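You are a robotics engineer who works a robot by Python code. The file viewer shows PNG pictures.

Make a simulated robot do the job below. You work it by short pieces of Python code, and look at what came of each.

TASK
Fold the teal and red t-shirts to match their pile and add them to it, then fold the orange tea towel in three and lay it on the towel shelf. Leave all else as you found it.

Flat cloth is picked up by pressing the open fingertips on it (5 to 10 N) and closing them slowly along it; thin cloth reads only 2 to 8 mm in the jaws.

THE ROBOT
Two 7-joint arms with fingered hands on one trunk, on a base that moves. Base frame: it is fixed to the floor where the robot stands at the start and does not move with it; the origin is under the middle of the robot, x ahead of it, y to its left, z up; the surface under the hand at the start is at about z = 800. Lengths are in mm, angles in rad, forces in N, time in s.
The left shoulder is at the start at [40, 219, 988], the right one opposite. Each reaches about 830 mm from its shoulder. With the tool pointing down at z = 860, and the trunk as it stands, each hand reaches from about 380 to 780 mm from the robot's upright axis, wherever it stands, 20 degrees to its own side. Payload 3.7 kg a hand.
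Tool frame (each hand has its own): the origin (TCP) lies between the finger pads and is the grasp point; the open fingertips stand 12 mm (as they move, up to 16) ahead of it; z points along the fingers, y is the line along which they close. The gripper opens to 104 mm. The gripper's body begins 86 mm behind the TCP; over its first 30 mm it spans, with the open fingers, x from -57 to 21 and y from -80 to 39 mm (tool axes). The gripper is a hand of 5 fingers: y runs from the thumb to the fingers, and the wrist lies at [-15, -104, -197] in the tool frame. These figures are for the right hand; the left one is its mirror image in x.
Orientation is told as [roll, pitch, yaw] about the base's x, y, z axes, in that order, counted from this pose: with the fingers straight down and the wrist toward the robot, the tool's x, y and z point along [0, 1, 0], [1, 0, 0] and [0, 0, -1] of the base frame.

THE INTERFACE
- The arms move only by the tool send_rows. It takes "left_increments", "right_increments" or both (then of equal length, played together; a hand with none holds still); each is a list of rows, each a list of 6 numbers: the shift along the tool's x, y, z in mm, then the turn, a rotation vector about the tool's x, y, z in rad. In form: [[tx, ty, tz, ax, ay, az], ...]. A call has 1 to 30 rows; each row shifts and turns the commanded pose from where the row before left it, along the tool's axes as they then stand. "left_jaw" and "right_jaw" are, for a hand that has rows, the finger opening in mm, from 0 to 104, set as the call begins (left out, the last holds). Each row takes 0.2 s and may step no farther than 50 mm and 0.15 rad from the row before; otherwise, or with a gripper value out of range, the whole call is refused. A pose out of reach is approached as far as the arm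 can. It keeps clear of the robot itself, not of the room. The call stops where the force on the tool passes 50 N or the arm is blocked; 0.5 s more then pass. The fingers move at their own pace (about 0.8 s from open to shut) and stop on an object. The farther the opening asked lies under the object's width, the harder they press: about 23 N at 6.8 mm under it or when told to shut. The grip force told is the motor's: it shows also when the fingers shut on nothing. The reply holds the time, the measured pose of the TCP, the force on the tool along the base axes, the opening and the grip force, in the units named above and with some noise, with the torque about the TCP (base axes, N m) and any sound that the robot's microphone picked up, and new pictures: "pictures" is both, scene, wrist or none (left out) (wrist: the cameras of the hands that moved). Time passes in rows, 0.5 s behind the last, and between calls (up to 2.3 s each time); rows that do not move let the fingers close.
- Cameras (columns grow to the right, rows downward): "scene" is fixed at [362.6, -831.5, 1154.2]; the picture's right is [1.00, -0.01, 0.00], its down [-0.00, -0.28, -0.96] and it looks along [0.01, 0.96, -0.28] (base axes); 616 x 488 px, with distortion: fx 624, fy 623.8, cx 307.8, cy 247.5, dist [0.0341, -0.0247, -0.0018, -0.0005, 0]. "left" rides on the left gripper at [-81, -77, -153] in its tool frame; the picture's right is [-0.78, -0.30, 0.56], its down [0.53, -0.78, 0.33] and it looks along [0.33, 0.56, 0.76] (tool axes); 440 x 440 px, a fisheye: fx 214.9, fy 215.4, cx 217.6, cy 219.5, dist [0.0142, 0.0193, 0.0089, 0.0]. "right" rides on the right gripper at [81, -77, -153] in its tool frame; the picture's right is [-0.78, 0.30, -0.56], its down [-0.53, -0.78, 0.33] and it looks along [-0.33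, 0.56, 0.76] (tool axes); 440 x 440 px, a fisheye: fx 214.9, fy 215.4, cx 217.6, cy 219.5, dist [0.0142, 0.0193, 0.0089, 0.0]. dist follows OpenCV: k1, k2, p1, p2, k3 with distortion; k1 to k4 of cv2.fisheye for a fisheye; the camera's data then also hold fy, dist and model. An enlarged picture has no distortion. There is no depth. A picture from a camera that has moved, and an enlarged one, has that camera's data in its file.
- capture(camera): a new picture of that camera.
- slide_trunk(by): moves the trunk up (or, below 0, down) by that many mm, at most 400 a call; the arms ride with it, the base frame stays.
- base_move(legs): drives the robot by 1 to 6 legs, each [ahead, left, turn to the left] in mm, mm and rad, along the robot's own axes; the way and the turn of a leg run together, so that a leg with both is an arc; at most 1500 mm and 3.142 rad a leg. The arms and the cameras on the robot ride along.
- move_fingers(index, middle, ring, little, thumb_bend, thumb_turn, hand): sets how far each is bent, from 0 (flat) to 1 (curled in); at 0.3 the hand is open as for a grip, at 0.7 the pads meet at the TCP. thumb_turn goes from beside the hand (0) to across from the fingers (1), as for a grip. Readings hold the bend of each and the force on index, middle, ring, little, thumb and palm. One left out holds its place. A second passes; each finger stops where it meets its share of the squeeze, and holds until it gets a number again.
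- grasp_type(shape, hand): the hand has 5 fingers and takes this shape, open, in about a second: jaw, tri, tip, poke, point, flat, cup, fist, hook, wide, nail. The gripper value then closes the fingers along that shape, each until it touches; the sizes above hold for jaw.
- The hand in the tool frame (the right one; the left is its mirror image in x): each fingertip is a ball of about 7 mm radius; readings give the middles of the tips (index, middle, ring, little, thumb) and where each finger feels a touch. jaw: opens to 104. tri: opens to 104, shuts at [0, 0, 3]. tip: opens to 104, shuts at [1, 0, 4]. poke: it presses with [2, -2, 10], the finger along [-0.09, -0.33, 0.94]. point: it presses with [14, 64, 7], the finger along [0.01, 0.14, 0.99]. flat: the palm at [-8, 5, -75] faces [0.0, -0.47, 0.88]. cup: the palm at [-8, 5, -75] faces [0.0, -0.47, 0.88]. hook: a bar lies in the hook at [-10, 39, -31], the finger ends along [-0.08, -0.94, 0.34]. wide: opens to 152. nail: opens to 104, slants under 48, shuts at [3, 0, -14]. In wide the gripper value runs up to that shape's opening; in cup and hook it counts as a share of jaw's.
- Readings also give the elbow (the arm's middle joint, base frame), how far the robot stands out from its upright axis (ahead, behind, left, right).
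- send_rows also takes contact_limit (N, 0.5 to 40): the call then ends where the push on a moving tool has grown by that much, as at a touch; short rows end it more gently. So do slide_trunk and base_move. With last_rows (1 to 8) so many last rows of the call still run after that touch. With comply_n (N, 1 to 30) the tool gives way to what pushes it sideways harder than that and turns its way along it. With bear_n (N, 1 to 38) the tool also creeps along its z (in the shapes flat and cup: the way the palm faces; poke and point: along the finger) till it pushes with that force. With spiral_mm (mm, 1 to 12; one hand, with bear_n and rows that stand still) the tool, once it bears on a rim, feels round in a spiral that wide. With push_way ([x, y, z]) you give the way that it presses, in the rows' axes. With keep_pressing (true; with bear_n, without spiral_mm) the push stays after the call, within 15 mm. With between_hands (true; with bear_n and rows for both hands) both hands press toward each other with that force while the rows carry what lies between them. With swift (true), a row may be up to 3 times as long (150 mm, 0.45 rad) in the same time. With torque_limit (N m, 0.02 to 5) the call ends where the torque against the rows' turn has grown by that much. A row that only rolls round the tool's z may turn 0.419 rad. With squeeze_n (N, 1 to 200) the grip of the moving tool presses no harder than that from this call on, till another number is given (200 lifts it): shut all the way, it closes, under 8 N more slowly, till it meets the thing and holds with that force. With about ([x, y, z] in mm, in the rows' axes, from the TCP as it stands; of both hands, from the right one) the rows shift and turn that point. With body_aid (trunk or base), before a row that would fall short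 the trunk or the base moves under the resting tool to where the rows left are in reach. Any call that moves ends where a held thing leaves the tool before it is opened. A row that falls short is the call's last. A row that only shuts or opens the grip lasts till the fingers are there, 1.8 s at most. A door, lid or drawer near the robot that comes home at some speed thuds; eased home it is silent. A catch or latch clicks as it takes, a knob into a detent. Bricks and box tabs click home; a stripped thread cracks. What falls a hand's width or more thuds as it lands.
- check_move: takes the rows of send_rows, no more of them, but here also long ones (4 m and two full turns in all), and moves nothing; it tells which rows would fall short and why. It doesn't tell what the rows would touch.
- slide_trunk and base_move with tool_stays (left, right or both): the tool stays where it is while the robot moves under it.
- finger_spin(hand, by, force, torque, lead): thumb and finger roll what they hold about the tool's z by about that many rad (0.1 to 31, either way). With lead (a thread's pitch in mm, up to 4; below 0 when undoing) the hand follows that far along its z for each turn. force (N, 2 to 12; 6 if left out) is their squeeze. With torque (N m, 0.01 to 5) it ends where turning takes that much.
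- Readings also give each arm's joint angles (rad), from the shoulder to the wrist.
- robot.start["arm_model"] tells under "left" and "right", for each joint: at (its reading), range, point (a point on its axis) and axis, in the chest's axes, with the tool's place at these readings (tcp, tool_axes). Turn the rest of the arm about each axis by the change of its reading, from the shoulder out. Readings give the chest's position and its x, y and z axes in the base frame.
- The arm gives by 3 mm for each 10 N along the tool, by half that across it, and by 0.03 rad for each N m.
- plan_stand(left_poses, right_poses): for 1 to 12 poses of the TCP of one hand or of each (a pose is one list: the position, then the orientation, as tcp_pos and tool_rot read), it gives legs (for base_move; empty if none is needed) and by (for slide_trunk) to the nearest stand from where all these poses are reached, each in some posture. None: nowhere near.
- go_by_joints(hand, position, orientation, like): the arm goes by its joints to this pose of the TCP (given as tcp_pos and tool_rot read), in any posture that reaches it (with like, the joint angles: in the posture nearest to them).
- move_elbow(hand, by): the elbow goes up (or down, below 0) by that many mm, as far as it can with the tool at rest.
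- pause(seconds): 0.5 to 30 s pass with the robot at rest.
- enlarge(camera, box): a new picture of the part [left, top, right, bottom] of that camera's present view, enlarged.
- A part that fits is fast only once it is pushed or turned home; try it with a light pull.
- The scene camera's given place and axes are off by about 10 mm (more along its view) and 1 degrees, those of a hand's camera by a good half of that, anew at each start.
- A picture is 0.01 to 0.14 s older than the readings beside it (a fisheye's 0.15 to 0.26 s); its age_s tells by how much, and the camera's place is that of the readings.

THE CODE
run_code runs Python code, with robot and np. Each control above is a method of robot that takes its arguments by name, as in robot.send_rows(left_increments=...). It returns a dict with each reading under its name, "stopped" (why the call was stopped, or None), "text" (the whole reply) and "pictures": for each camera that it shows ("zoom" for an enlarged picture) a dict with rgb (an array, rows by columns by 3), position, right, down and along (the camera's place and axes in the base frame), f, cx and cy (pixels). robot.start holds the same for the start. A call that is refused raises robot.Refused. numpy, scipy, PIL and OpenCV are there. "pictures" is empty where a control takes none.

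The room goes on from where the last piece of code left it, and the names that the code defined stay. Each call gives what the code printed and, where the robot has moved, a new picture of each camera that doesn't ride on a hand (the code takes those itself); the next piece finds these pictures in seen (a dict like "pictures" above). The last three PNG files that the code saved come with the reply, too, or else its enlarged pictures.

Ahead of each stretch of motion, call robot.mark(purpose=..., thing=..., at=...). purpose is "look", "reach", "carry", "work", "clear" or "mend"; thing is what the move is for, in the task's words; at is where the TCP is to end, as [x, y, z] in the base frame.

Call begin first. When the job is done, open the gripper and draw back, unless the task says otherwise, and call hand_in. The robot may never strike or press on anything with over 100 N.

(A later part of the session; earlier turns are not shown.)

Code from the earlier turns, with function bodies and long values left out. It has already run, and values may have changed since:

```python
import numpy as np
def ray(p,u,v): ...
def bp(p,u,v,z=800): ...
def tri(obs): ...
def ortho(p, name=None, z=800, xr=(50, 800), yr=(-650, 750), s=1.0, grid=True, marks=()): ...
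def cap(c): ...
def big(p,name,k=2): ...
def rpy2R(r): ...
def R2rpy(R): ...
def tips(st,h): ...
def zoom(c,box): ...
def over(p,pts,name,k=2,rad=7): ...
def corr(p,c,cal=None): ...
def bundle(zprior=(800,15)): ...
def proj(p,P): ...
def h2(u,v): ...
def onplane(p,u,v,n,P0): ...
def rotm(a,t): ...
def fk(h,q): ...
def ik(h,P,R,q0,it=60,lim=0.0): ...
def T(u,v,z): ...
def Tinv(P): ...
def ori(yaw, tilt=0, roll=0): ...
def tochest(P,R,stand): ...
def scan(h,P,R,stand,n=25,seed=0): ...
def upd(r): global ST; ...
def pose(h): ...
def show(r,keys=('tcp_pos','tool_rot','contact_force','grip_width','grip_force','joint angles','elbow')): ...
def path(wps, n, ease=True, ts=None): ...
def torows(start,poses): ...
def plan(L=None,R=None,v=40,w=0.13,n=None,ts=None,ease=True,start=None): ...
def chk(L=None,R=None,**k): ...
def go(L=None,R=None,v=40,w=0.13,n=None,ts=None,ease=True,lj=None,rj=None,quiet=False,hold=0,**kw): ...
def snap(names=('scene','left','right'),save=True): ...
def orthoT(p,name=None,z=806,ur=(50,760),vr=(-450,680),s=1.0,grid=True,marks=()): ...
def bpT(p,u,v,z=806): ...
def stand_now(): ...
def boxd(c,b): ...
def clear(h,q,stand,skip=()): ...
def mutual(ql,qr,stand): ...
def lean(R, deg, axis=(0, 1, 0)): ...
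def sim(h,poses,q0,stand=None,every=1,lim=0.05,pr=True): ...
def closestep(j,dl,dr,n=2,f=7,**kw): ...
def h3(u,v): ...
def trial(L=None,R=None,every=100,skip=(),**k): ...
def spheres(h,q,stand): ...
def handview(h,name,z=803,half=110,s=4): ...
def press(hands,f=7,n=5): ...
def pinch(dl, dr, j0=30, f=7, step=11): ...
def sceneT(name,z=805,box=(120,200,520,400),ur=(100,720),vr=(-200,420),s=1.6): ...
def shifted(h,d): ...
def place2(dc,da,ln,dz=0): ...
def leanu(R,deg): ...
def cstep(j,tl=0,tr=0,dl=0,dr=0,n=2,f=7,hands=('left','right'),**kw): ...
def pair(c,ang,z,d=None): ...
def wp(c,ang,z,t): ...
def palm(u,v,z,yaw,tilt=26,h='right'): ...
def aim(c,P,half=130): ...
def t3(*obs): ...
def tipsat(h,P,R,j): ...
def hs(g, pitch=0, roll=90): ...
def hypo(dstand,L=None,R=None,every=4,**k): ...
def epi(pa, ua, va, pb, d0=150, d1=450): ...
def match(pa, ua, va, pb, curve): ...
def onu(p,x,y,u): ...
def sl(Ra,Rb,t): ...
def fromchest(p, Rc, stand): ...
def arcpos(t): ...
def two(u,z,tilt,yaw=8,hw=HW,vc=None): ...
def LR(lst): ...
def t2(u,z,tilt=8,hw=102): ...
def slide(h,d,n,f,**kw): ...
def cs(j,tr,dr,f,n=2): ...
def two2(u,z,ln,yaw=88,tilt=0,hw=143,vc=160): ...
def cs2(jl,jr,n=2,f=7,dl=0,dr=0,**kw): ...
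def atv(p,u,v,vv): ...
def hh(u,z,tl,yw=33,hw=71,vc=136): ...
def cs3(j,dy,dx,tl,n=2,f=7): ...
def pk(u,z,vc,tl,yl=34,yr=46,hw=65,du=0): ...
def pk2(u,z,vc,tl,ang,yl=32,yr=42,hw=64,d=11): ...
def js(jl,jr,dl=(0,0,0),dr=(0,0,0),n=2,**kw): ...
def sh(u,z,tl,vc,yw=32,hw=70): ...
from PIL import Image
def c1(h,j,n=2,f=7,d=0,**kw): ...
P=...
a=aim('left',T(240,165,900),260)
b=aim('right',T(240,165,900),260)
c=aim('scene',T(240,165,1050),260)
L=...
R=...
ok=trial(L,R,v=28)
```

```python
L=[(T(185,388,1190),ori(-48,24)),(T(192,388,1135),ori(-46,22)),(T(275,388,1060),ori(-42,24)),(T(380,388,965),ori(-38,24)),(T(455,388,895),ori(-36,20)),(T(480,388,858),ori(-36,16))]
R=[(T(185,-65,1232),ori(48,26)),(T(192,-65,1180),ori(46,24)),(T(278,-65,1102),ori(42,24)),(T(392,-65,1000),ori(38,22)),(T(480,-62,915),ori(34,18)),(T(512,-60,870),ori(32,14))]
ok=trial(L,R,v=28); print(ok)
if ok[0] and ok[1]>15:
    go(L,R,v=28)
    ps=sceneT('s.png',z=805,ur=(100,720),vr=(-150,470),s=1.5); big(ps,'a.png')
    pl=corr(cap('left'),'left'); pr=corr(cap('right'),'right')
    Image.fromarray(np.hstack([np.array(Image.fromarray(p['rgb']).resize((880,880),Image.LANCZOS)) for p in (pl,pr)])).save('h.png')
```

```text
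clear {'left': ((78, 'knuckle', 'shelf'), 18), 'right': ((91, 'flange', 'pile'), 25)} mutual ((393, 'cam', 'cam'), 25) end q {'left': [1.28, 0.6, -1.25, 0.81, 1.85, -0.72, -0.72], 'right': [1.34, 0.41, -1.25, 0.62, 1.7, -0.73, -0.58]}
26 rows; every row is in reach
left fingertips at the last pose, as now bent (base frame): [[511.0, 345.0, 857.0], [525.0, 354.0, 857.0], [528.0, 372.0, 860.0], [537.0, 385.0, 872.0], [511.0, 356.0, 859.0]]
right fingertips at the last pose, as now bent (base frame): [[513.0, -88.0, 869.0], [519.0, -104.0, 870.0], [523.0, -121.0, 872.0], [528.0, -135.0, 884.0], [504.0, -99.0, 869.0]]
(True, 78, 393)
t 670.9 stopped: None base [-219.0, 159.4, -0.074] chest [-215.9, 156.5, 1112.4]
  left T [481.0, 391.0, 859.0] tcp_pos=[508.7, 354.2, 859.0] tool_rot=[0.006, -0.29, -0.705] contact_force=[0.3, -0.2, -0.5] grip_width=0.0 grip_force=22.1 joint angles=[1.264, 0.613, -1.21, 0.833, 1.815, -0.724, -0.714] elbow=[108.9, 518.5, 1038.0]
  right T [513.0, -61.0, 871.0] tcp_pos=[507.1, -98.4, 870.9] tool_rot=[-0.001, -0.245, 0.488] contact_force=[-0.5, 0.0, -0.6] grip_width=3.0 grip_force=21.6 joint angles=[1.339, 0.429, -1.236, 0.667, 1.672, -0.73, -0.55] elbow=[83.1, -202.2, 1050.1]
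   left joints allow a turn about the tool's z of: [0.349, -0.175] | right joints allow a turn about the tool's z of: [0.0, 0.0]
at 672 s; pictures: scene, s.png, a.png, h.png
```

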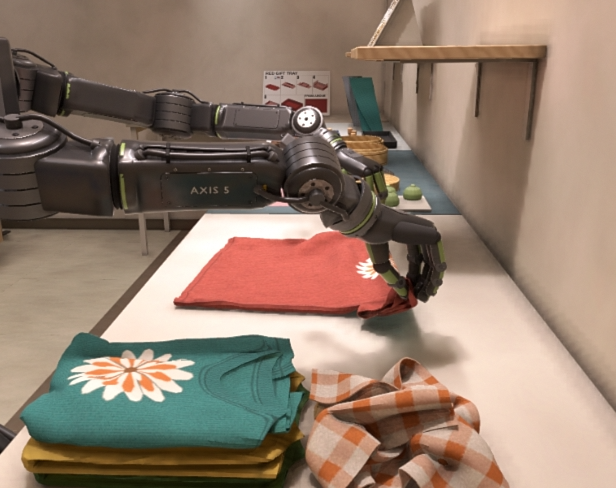

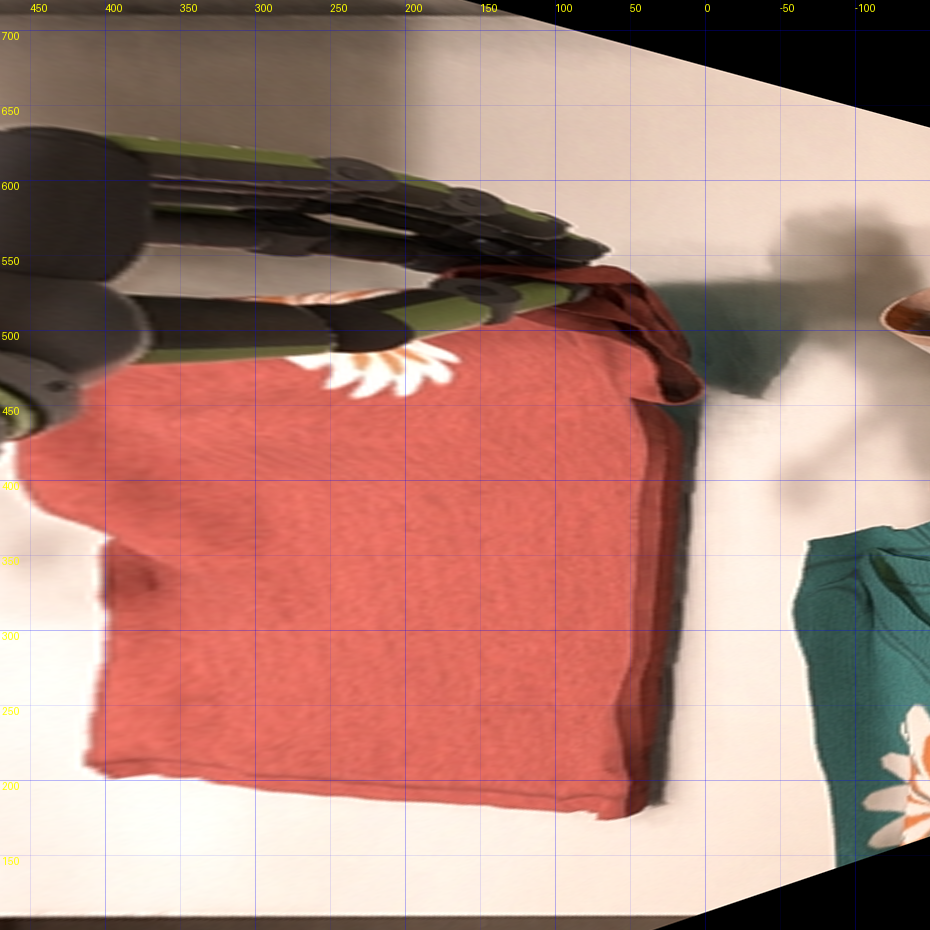

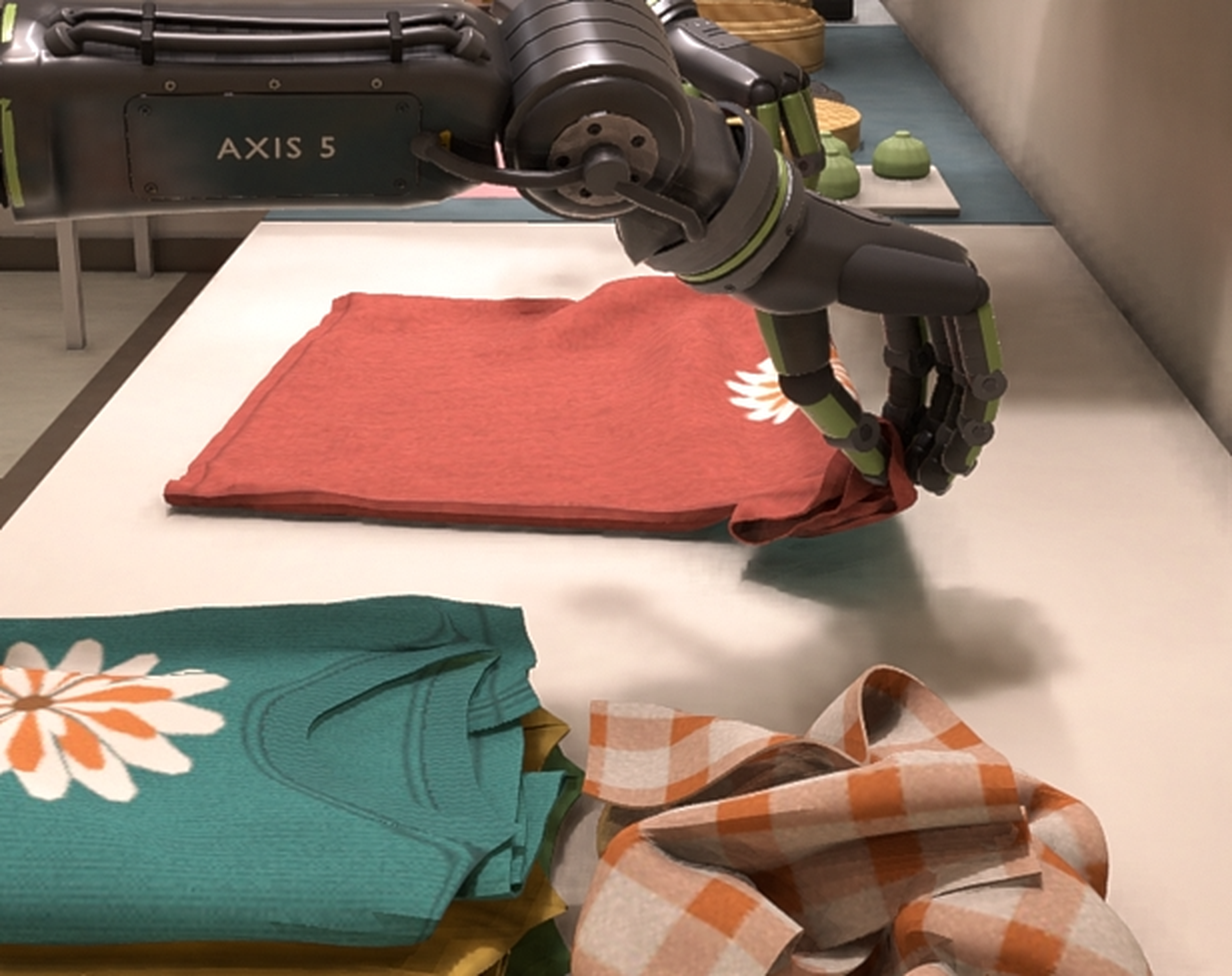

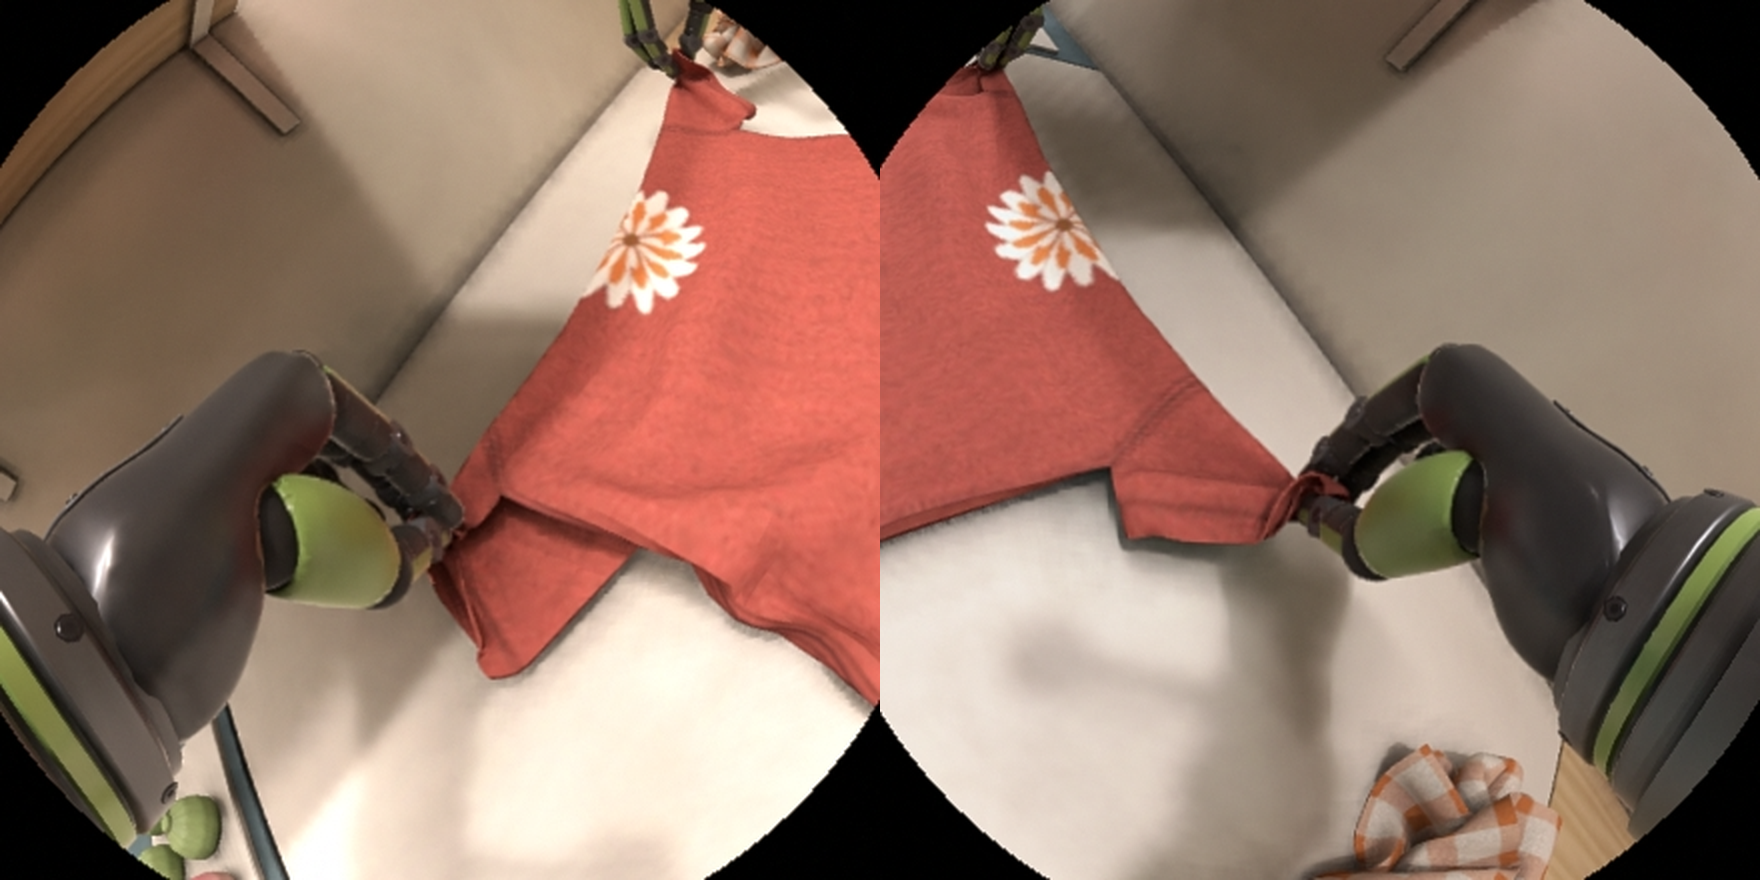

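```python
L=[(T(480,393,852),ori(-36,16)),(T(470,398,885),ori(-34,14)),(T(340,385,915),ori(-24,6)),(T(212,362,850),ori(-14,0))]
R=[(T(512,-62,855),ori(32,14)),(T(500,-62,890),ori(30,12)),(T(340,10,925),ori(24,6)),(T(186,66,850),ori(18,0))]
ts=[0,0.12,0.25,0.6,1]
ok=trial(L,R,ts=ts,n=18); print(ok)
if ok[0] and ok[1]>15:
    go(L,R,ts=ts,n=18,lj=40,rj=40)
    handview('left','a.png',z=806,half=80,s=5); handview('right','b.png',z=806,half=80,s=5)
    c=aim('scene',T(200,150,806),130); big(c,'c.png')
```

```text
clear {'left': ((68, 'wrist', 'shelf'), 4), 'right': ((77, 'flange', 'pile'), 2)} mutual ((135, 'cam', 'cam'), 17) end q {'left': [1.35, 1.17, -1.56, 2.2, 0.86, -1.05, 0.97], 'right': [1.38, 0.72, -1.62, 2.24, 0.73, -1.32, 1.31]}
18 rows; every row is in reach
left fingertips at the last pose, as now bent (base frame): [[242.0, 338.0, 849.0], [252.0, 350.0, 847.0], [248.0, 368.0, 852.0], [255.0, 383.0, 864.0], [239.0, 347.0, 852.0]]
right fingertips at the last pose, as now bent (base frame): [[198.0, 61.0, 846.0], [200.0, 44.0, 847.0], [200.0, 27.0, 850.0], [205.0, 12.0, 862.0], [187.0, 53.0, 849.0]]
(True, 68, 135)
t 676.4 stopped: None base [-219.0, 159.4, -0.074] chest [-217.4, 157.4, 1112.8]
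  left T [214.0, 359.0, 851.0] tcp_pos=[240.0, 342.1, 851.3] tool_rot=[0.001, 0.007, -0.313] contact_force=[0.1, -0.7, 0.0] grip_width=39.7 grip_force=0.2 joint angles=[1.396, 1.15, -1.6, 2.196, 0.876, -1.051, 0.984] elbow=[5.3, 641.8, 1086.0]
  right T [185.0, 66.0, 850.0] tcp_pos=[189.8, 52.5, 849.9] tool_rot=[-0.001, 0.0, 0.235] contact_force=[-0.3, -0.3, 0.0] grip_width=40.6 grip_force=0.1 joint angles=[1.382, 0.717, -1.62, 2.239, 0.728, -1.325, 1.318] elbow=[39.5, -275.9, 1065.4]
   left joints allow a turn about the tool's z of: [3.665, -2.094] | right joints allow a turn about the tool's z of: [1.745, -4.014]
at 676 s; pictures: scene, a.png, b.png, c.png
```

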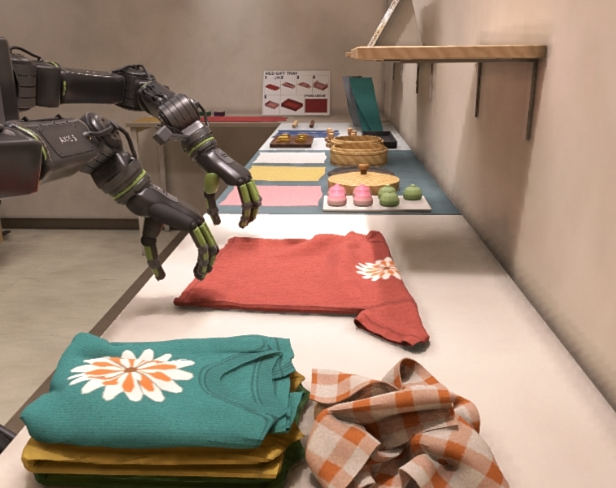

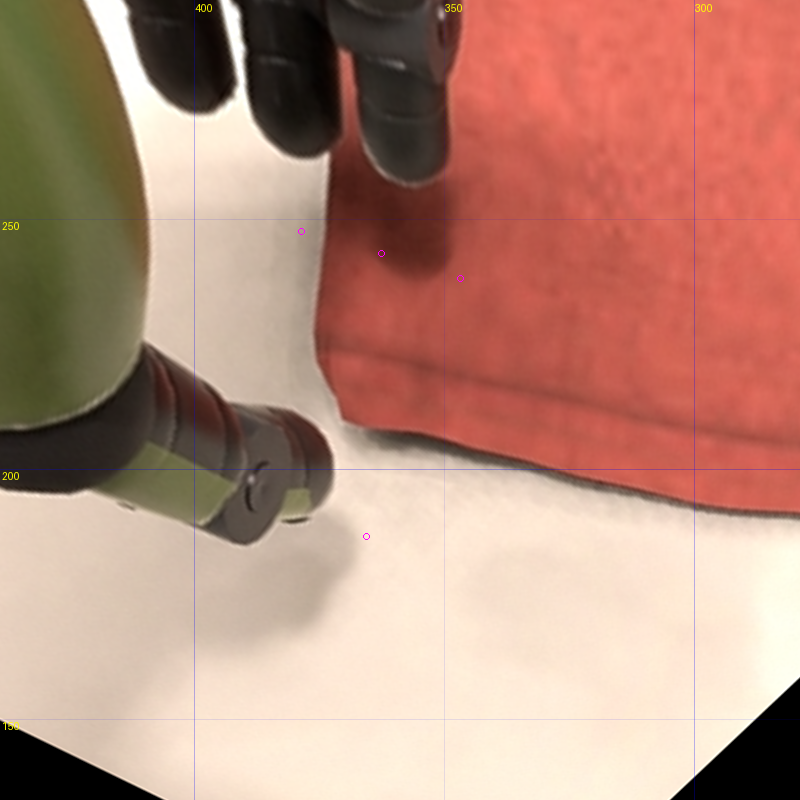

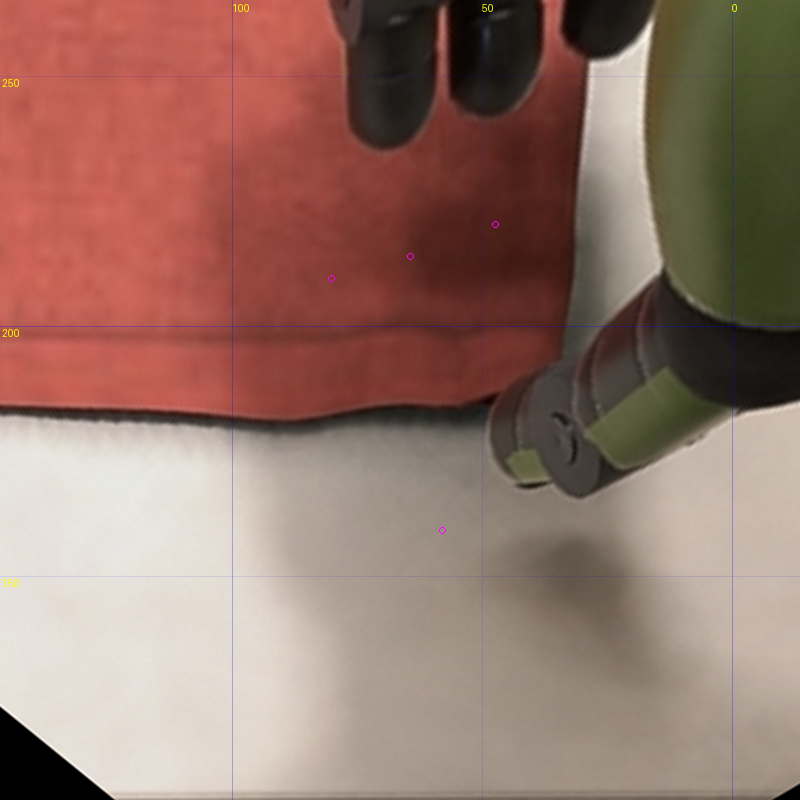

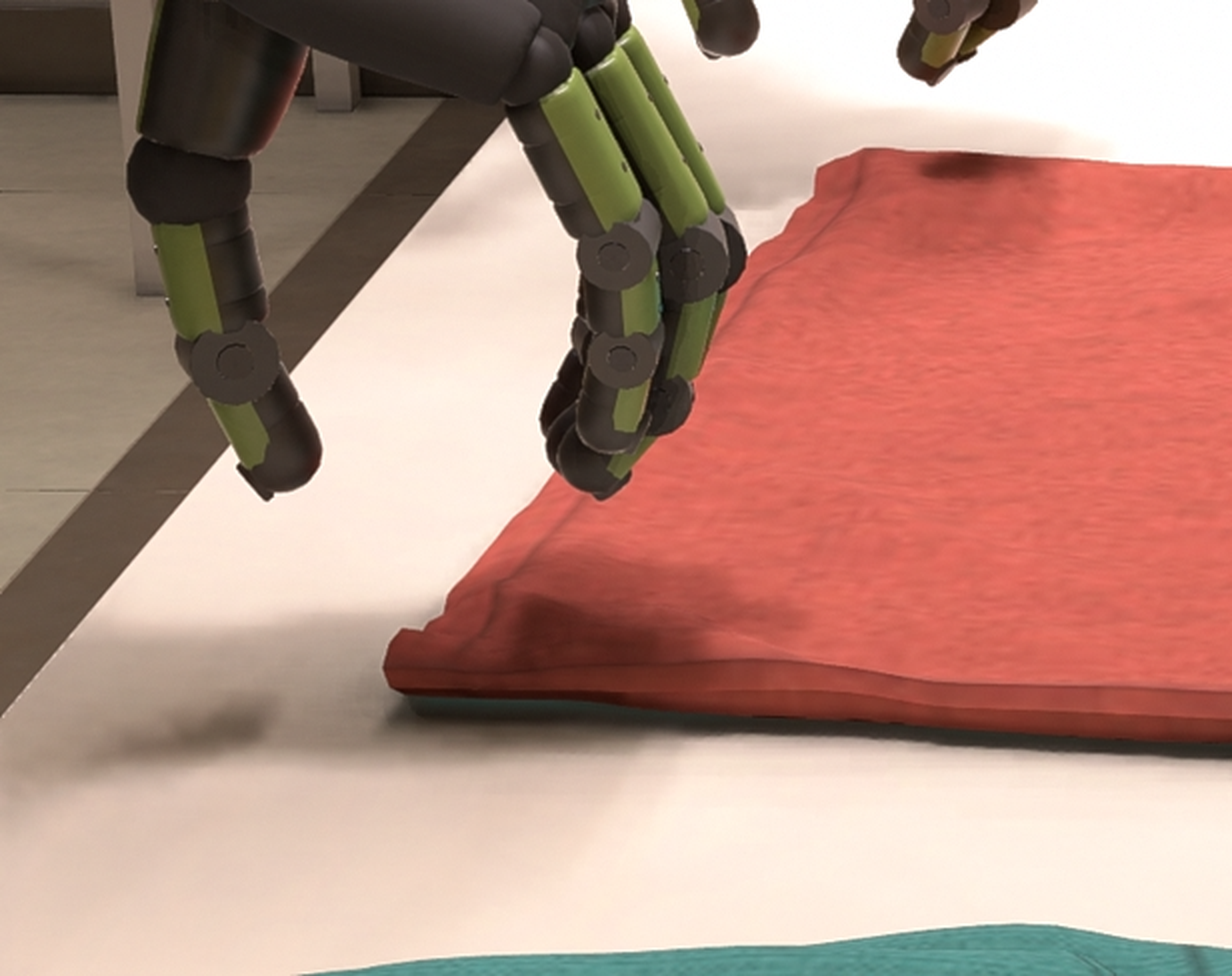

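```python
robot.mark(purpose='reach',thing='red t-shirt',at=T(225,351,815).tolist())
go([(T(223,352,830),ori(-14,0)),(T(225,351,817),ori(-14,0))],[(T(199,56,830),ori(14,0)),(T(201,55,817),ori(14,0))],v=11,quiet=True)
cs2(40,40,n=3,squeeze_n=22); cs2(30,30); cs2(20,20); cs2(10,10); cs2(0,0,n=3)
go([(T(228,351,848),ori(-14,0))],[(T(204,55,848),ori(14,0))],v=12)
a=aim('left',pose('right')[0]-[0,0,15],60); big(a,'a.png'); b=aim('right',pose('left')[0]-[0,0,15],60); big(b,'b.png')
c=aim('scene',T(215,150,826),110); big(c,'c.png')
```

```text
40 40 [('l', 6.8, 39.7, 0.0, [803.0, 802.5, 803.2]), ('r', 7.1, 40.5, 0.0, [800.5, 800.9, 801.3])] None
30 30 [('l', 7.4, 19.1, 2.8, [803.0, 804.5, 804.3]), ('r', 6.4, 21.0, 2.7, [802.3, 802.6, 805.0])] None
20 20 [('l', 8.0, 18.3, 0.1, [802.9, 803.0, 802.7]), ('r', 7.9, 21.0, 0.0, [804.9, 805.5, 806.4])] None
10 10 [('l', 7.1, 9.7, 7.7, [802.6, 803.9, 805.8]), ('r', 5.2, 10.8, 9.5, [804.4, 805.7, 807.5])] None
0 0 [('l', 8.9, 4.0, 21.9, [802.5, 803.9, 804.5]), ('r', 6.8, 7.4, 21.8, [804.8, 805.3, 807.8])] None
t 685.1 stopped: None base [-219.0, 159.4, -0.074] chest [-216.6, 157.6, 1113.6]
  left T [227.0, 352.0, 843.0] tcp_pos=[252.4, 334.2, 843.3] tool_rot=[-0.006, 0.011, -0.319] contact_force=[-0.3, 0.0, -0.2] grip_width=2.2 grip_force=22.5 joint angles=[1.363, 1.098, -1.581, 2.135, 0.869, -1.042, 0.974] elbow=[13.6, 634.1, 1079.1]
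  right T [203.0, 56.0, 841.0] tcp_pos=[206.3, 40.4, 841.1] tool_rot=[0.002, 0.003, 0.174] contact_force=[-0.5, 0.3, 0.1] grip_width=4.6 grip_force=21.5 joint angles=[1.351, 0.724, -1.599, 2.183, 0.716, -1.325, 1.314] elbow=[35.8, -280.1, 1059.8]
   left joints allow a turn about the tool's z of: [3.665, -2.094] | right joints allow a turn about the tool's z of: [1.745, -4.014]
at 685 s; pictures: scene, a.png, b.png, c.png
```

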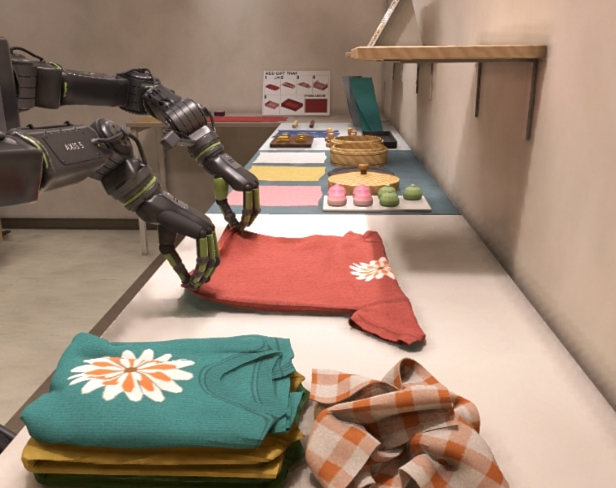

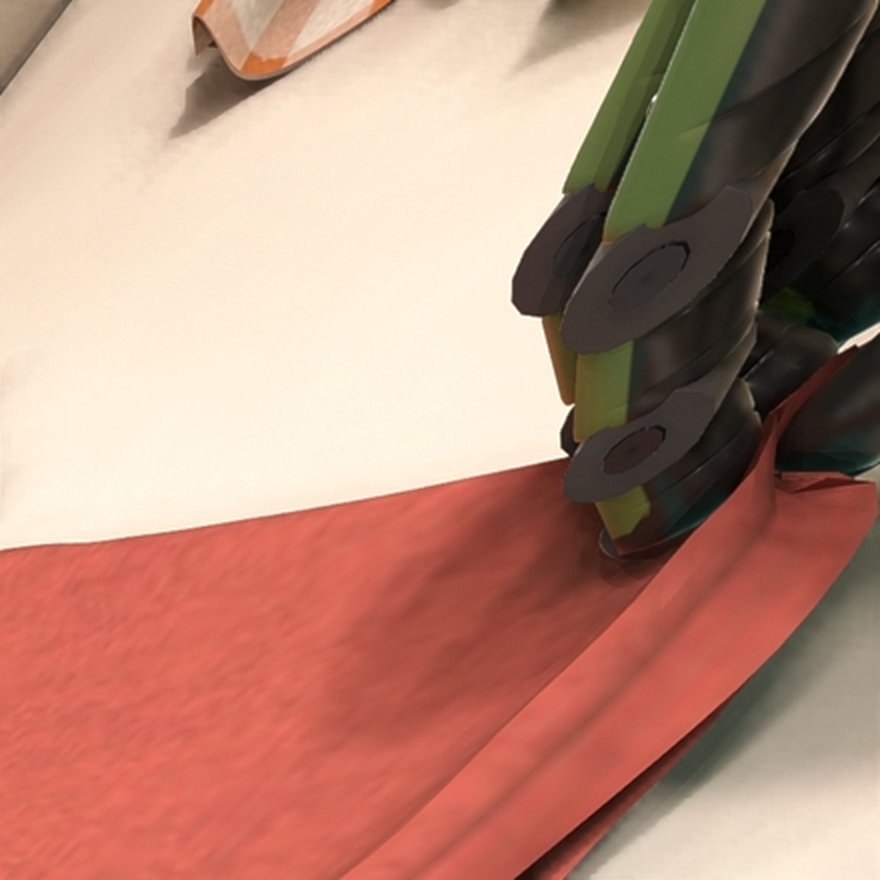

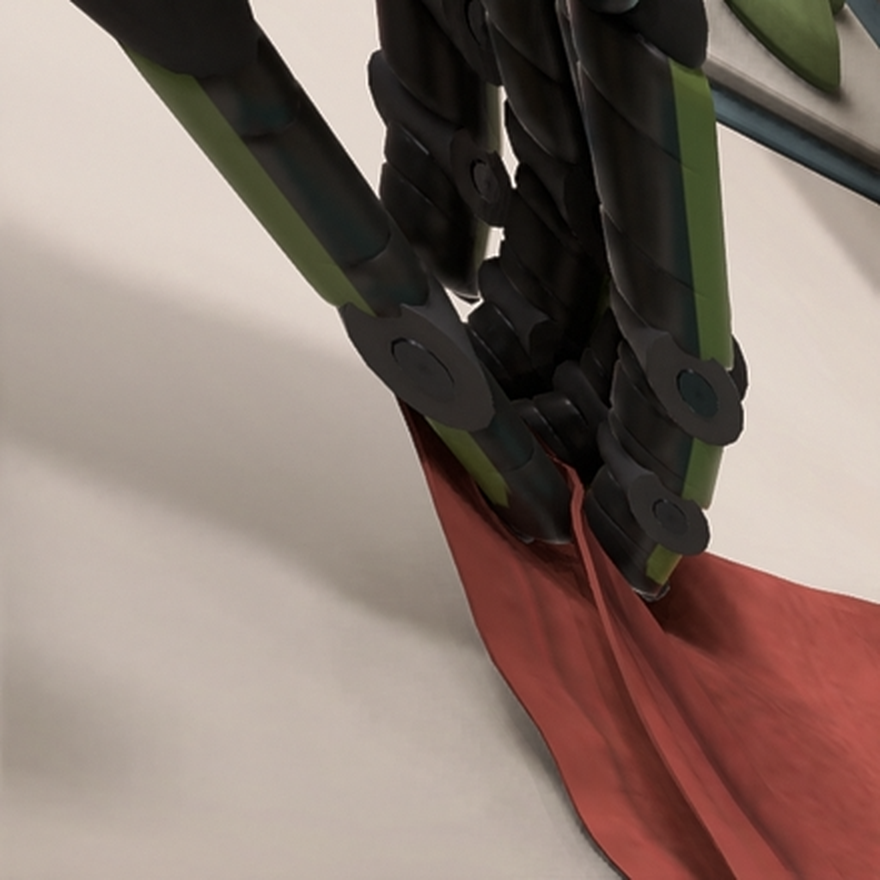

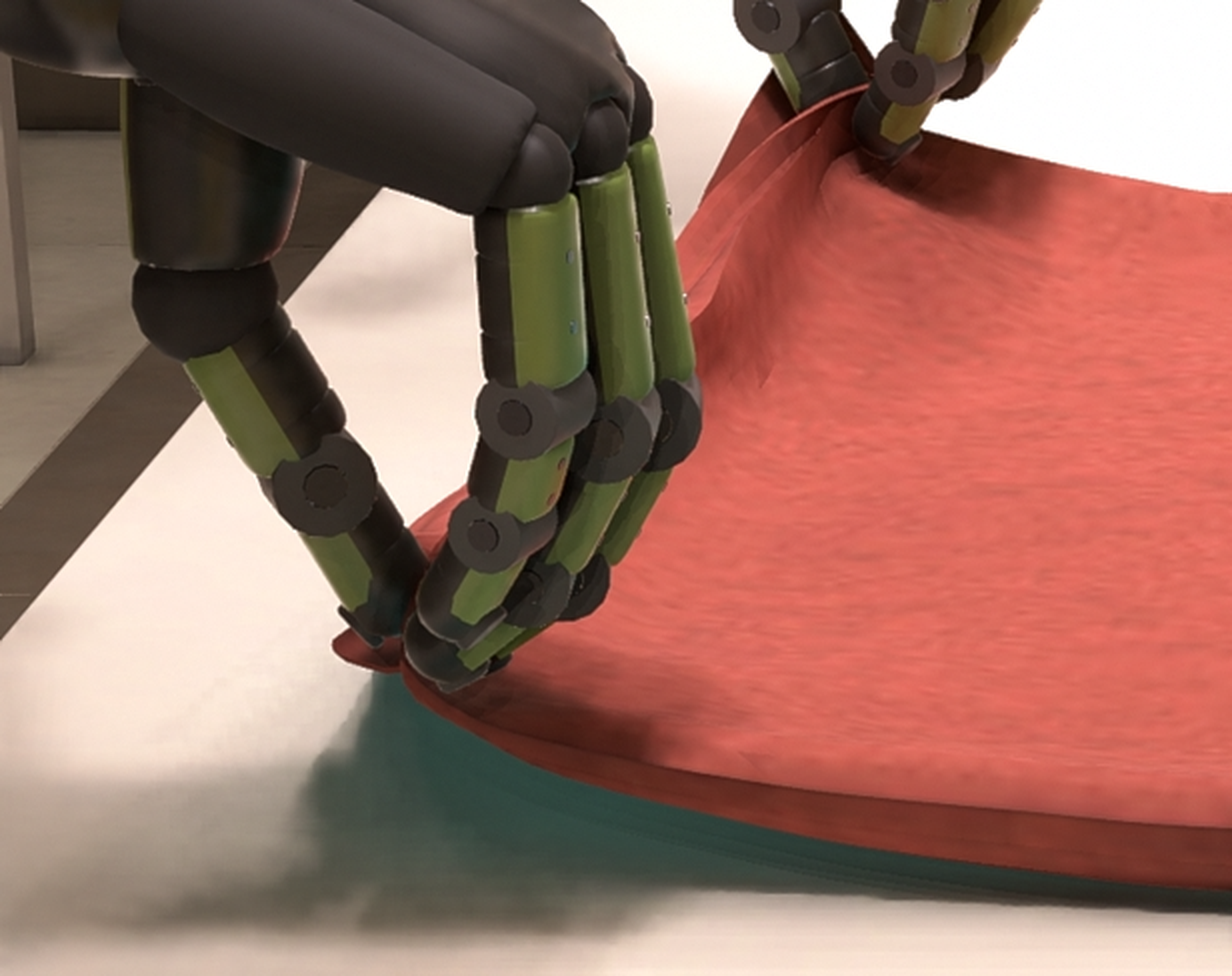

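```python
robot.mark(purpose='work',thing='red t-shirt',at=T(215,150,1315).tolist())
L=[(T(265,335,960),ori(-16,4)),(T(255,312,1120),ori(-20,18)),(T(215,300,1315),ori(-24,38))]
R=[(T(252,38,960),ori(16,4)),(T(250,14,1120),ori(20,18)),(T(215,2,1315),ori(24,38))]
ok=trial(L,R,v=36); print(ok)
if ok[0] and ok[1]>15:
    go(L,R,v=36)
    P=snap(save=True)
```

```text
clear {'left': ((98, 'knuckle', 'table'), 0), 'right': ((96, 'knuckle', 'table'), 0)} mutual ((130, 'cam', 'cam'), 0) end q {'left': [2.09, 0.97, -1.07, 1.98, 1.4, -1.27, 0.74], 'right': [2.06, 0.91, -1.03, 1.98, 1.35, -1.31, 0.78]}
17 rows; every row is in reach
left fingertips at the last pose, as now bent (base frame): [[241.0, 271.0, 1318.0], [244.0, 289.0, 1316.0], [250.0, 303.0, 1316.0], [251.0, 320.0, 1327.0], [232.0, 280.0, 1312.0]]
right fingertips at the last pose, as now bent (base frame): [[223.0, -3.0, 1318.0], [228.0, -21.0, 1318.0], [227.0, -37.0, 1318.0], [227.0, -54.0, 1329.0], [211.0, -13.0, 1312.0]]
(True, 96, 130)
t 689.8 stopped: None base [-219.0, 159.4, -0.074] chest [-217.3, 156.2, 1113.4]
  left T [213.0, 297.0, 1315.0] tcp_pos=[234.6, 280.3, 1315.3] tool_rot=[0.004, -0.666, -0.492] contact_force=[0.1, 0.8, 0.3] grip_width=2.3 grip_force=22.3 joint angles=[2.094, 0.97, -1.07, 1.981, 1.393, -1.272, 0.747] elbow=[19.6, 611.3, 1219.3]
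  right T [217.0, 3.0, 1314.0] tcp_pos=[216.4, -12.7, 1314.5] tool_rot=[-0.006, -0.662, 0.341] contact_force=[0.3, 0.1, -0.7] grip_width=2.9 grip_force=22.3 joint angles=[2.051, 0.894, -1.012, 1.981, 1.332, -1.333, 0.792] elbow=[-28.9, -312.7, 1220.9]
   left joints allow a turn about the tool's z of: [3.142, -2.967] | right joints allow a turn about the tool's z of: [2.967, -3.142]
at 691 s; pictures: scene, scene.png, left.png, right.png
```

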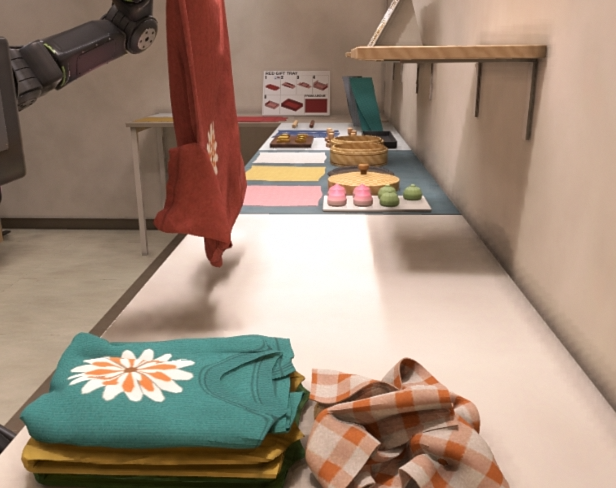

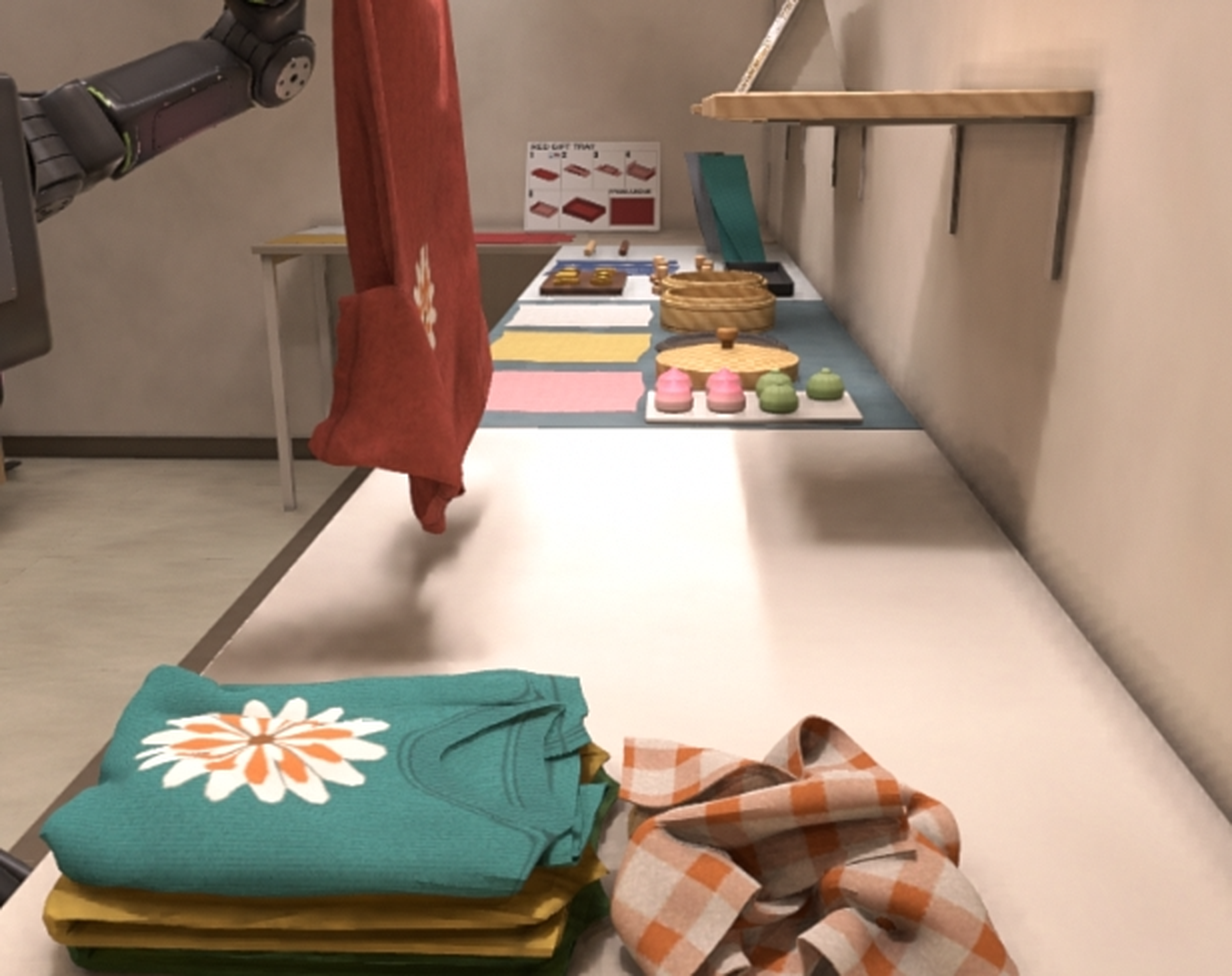

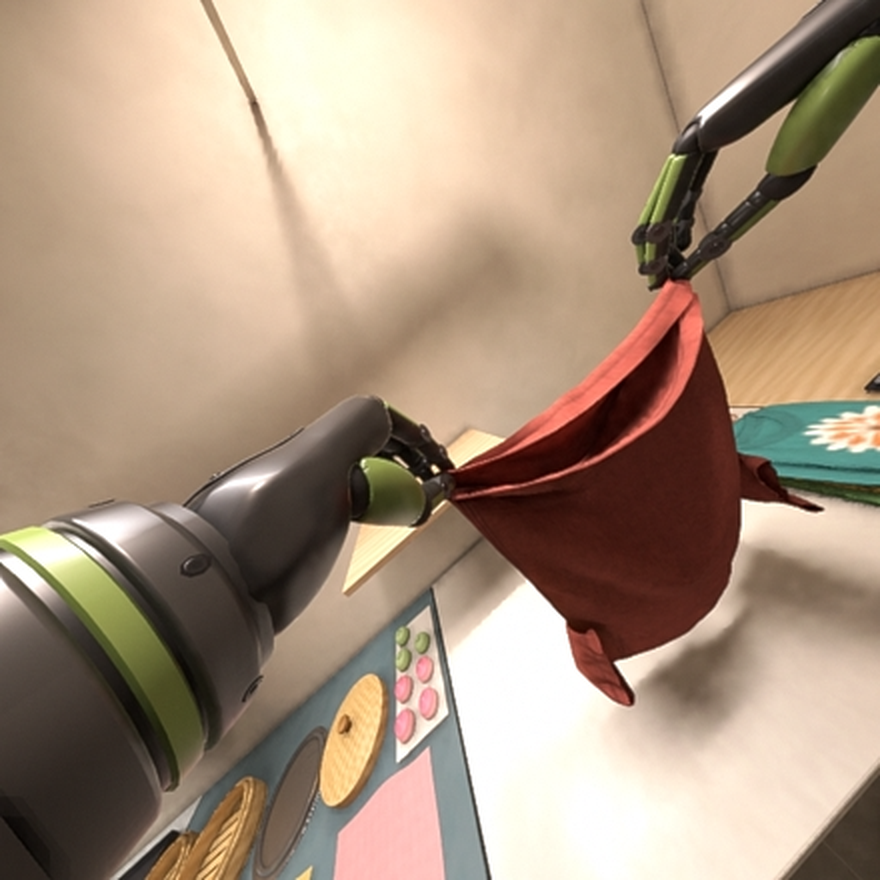

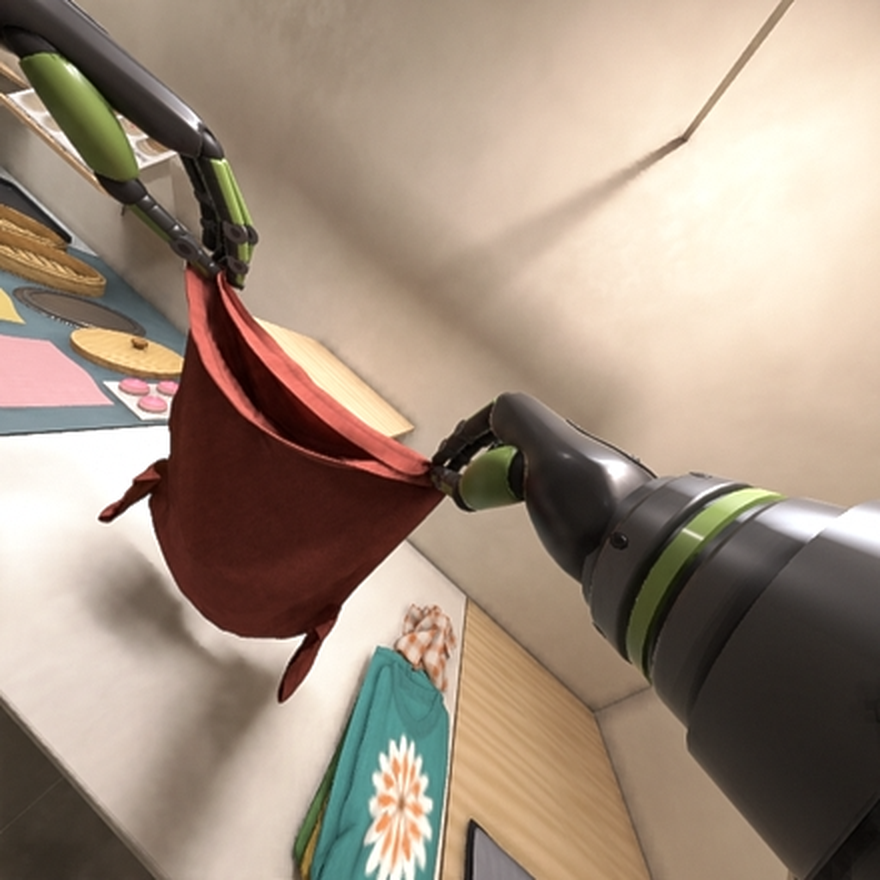

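```python
def hm(u,z,tl,yw=24,hw=153,vc=150): return (T(u,vc+hw,z),ori(-yw,tl)),(T(u,vc-hw,z),ori(yw,tl))
L,R=LR([hm(160,1290,32),hm(172,1255,30),hm(255,1175,28),hm(345,1088,28),hm(425,1008,26),hm(485,948,24)])
ok=trial(L,R,v=28); print(ok)
if ok[0] and ok[1]>15:
    go(L,R,v=28)
    ps=sceneT('s.png',z=805,ur=(100,720),vr=(-150,470),s=1.5); big(ps,'a.png')
    pl=corr(cap('left'),'left'); pr=corr(cap('right'),'right')
    Image.fromarray(np.hstack([np.array(Image.fromarray(p['rgb']).resize((880,880),Image.LANCZOS)) for p in (pl,pr)])).save('h.png')
```

```text
clear {'left': ((23, 'knuckle', 'shelf'), 18), 'right': ((142, 'fingers', 'shelf'), 16)} mutual ((216, 'cam', 'cam'), 22) end q {'left': [1.45, 0.64, -1.45, 1.23, 1.18, -0.54, 0.32], 'right': [1.41, 0.6, -1.38, 1.23, 1.1, -0.59, 0.36]}
24 rows; every row is in reach
left fingertips at the last pose, as now bent (base frame): [[513.0, 255.0, 948.0], [517.0, 273.0, 948.0], [522.0, 288.0, 948.0], [526.0, 303.0, 961.0], [504.0, 265.0, 946.0]]
right fingertips at the last pose, as now bent (base frame): [[490.0, -30.0, 949.0], [495.0, -45.0, 949.0], [493.0, -62.0, 950.0], [496.0, -79.0, 962.0], [478.0, -38.0, 946.0]]
(True, 23, 216)
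t 699.2 stopped: None base [-219.0, 159.4, -0.074] chest [-215.2, 155.4, 1112.8]
  left T [485.0, 303.0, 947.0] tcp_pos=[506.2, 265.8, 947.0] tool_rot=[0.004, -0.417, -0.501] contact_force=[0.6, 0.0, -0.1] grip_width=2.3 grip_force=22.1 joint angles=[1.457, 0.644, -1.459, 1.237, 1.192, -0.539, 0.316] elbow=[112.5, 524.6, 1086.6]
  right T [484.0, -3.0, 948.0] tcp_pos=[482.0, -38.9, 948.1] tool_rot=[0.002, -0.417, 0.349] contact_force=[-0.5, 0.1, 0.2] grip_width=2.9 grip_force=22.1 joint angles=[1.428, 0.616, -1.405, 1.262, 1.096, -0.583, 0.389] elbow=[59.1, -251.0, 1080.5]
   left joints allow a turn about the tool's z of: [0.0, -2.094] | right joints allow a turn about the tool's z of: [2.094, 0.0]
at 700 s; pictures: scene, s.png, a.png, h.png
```

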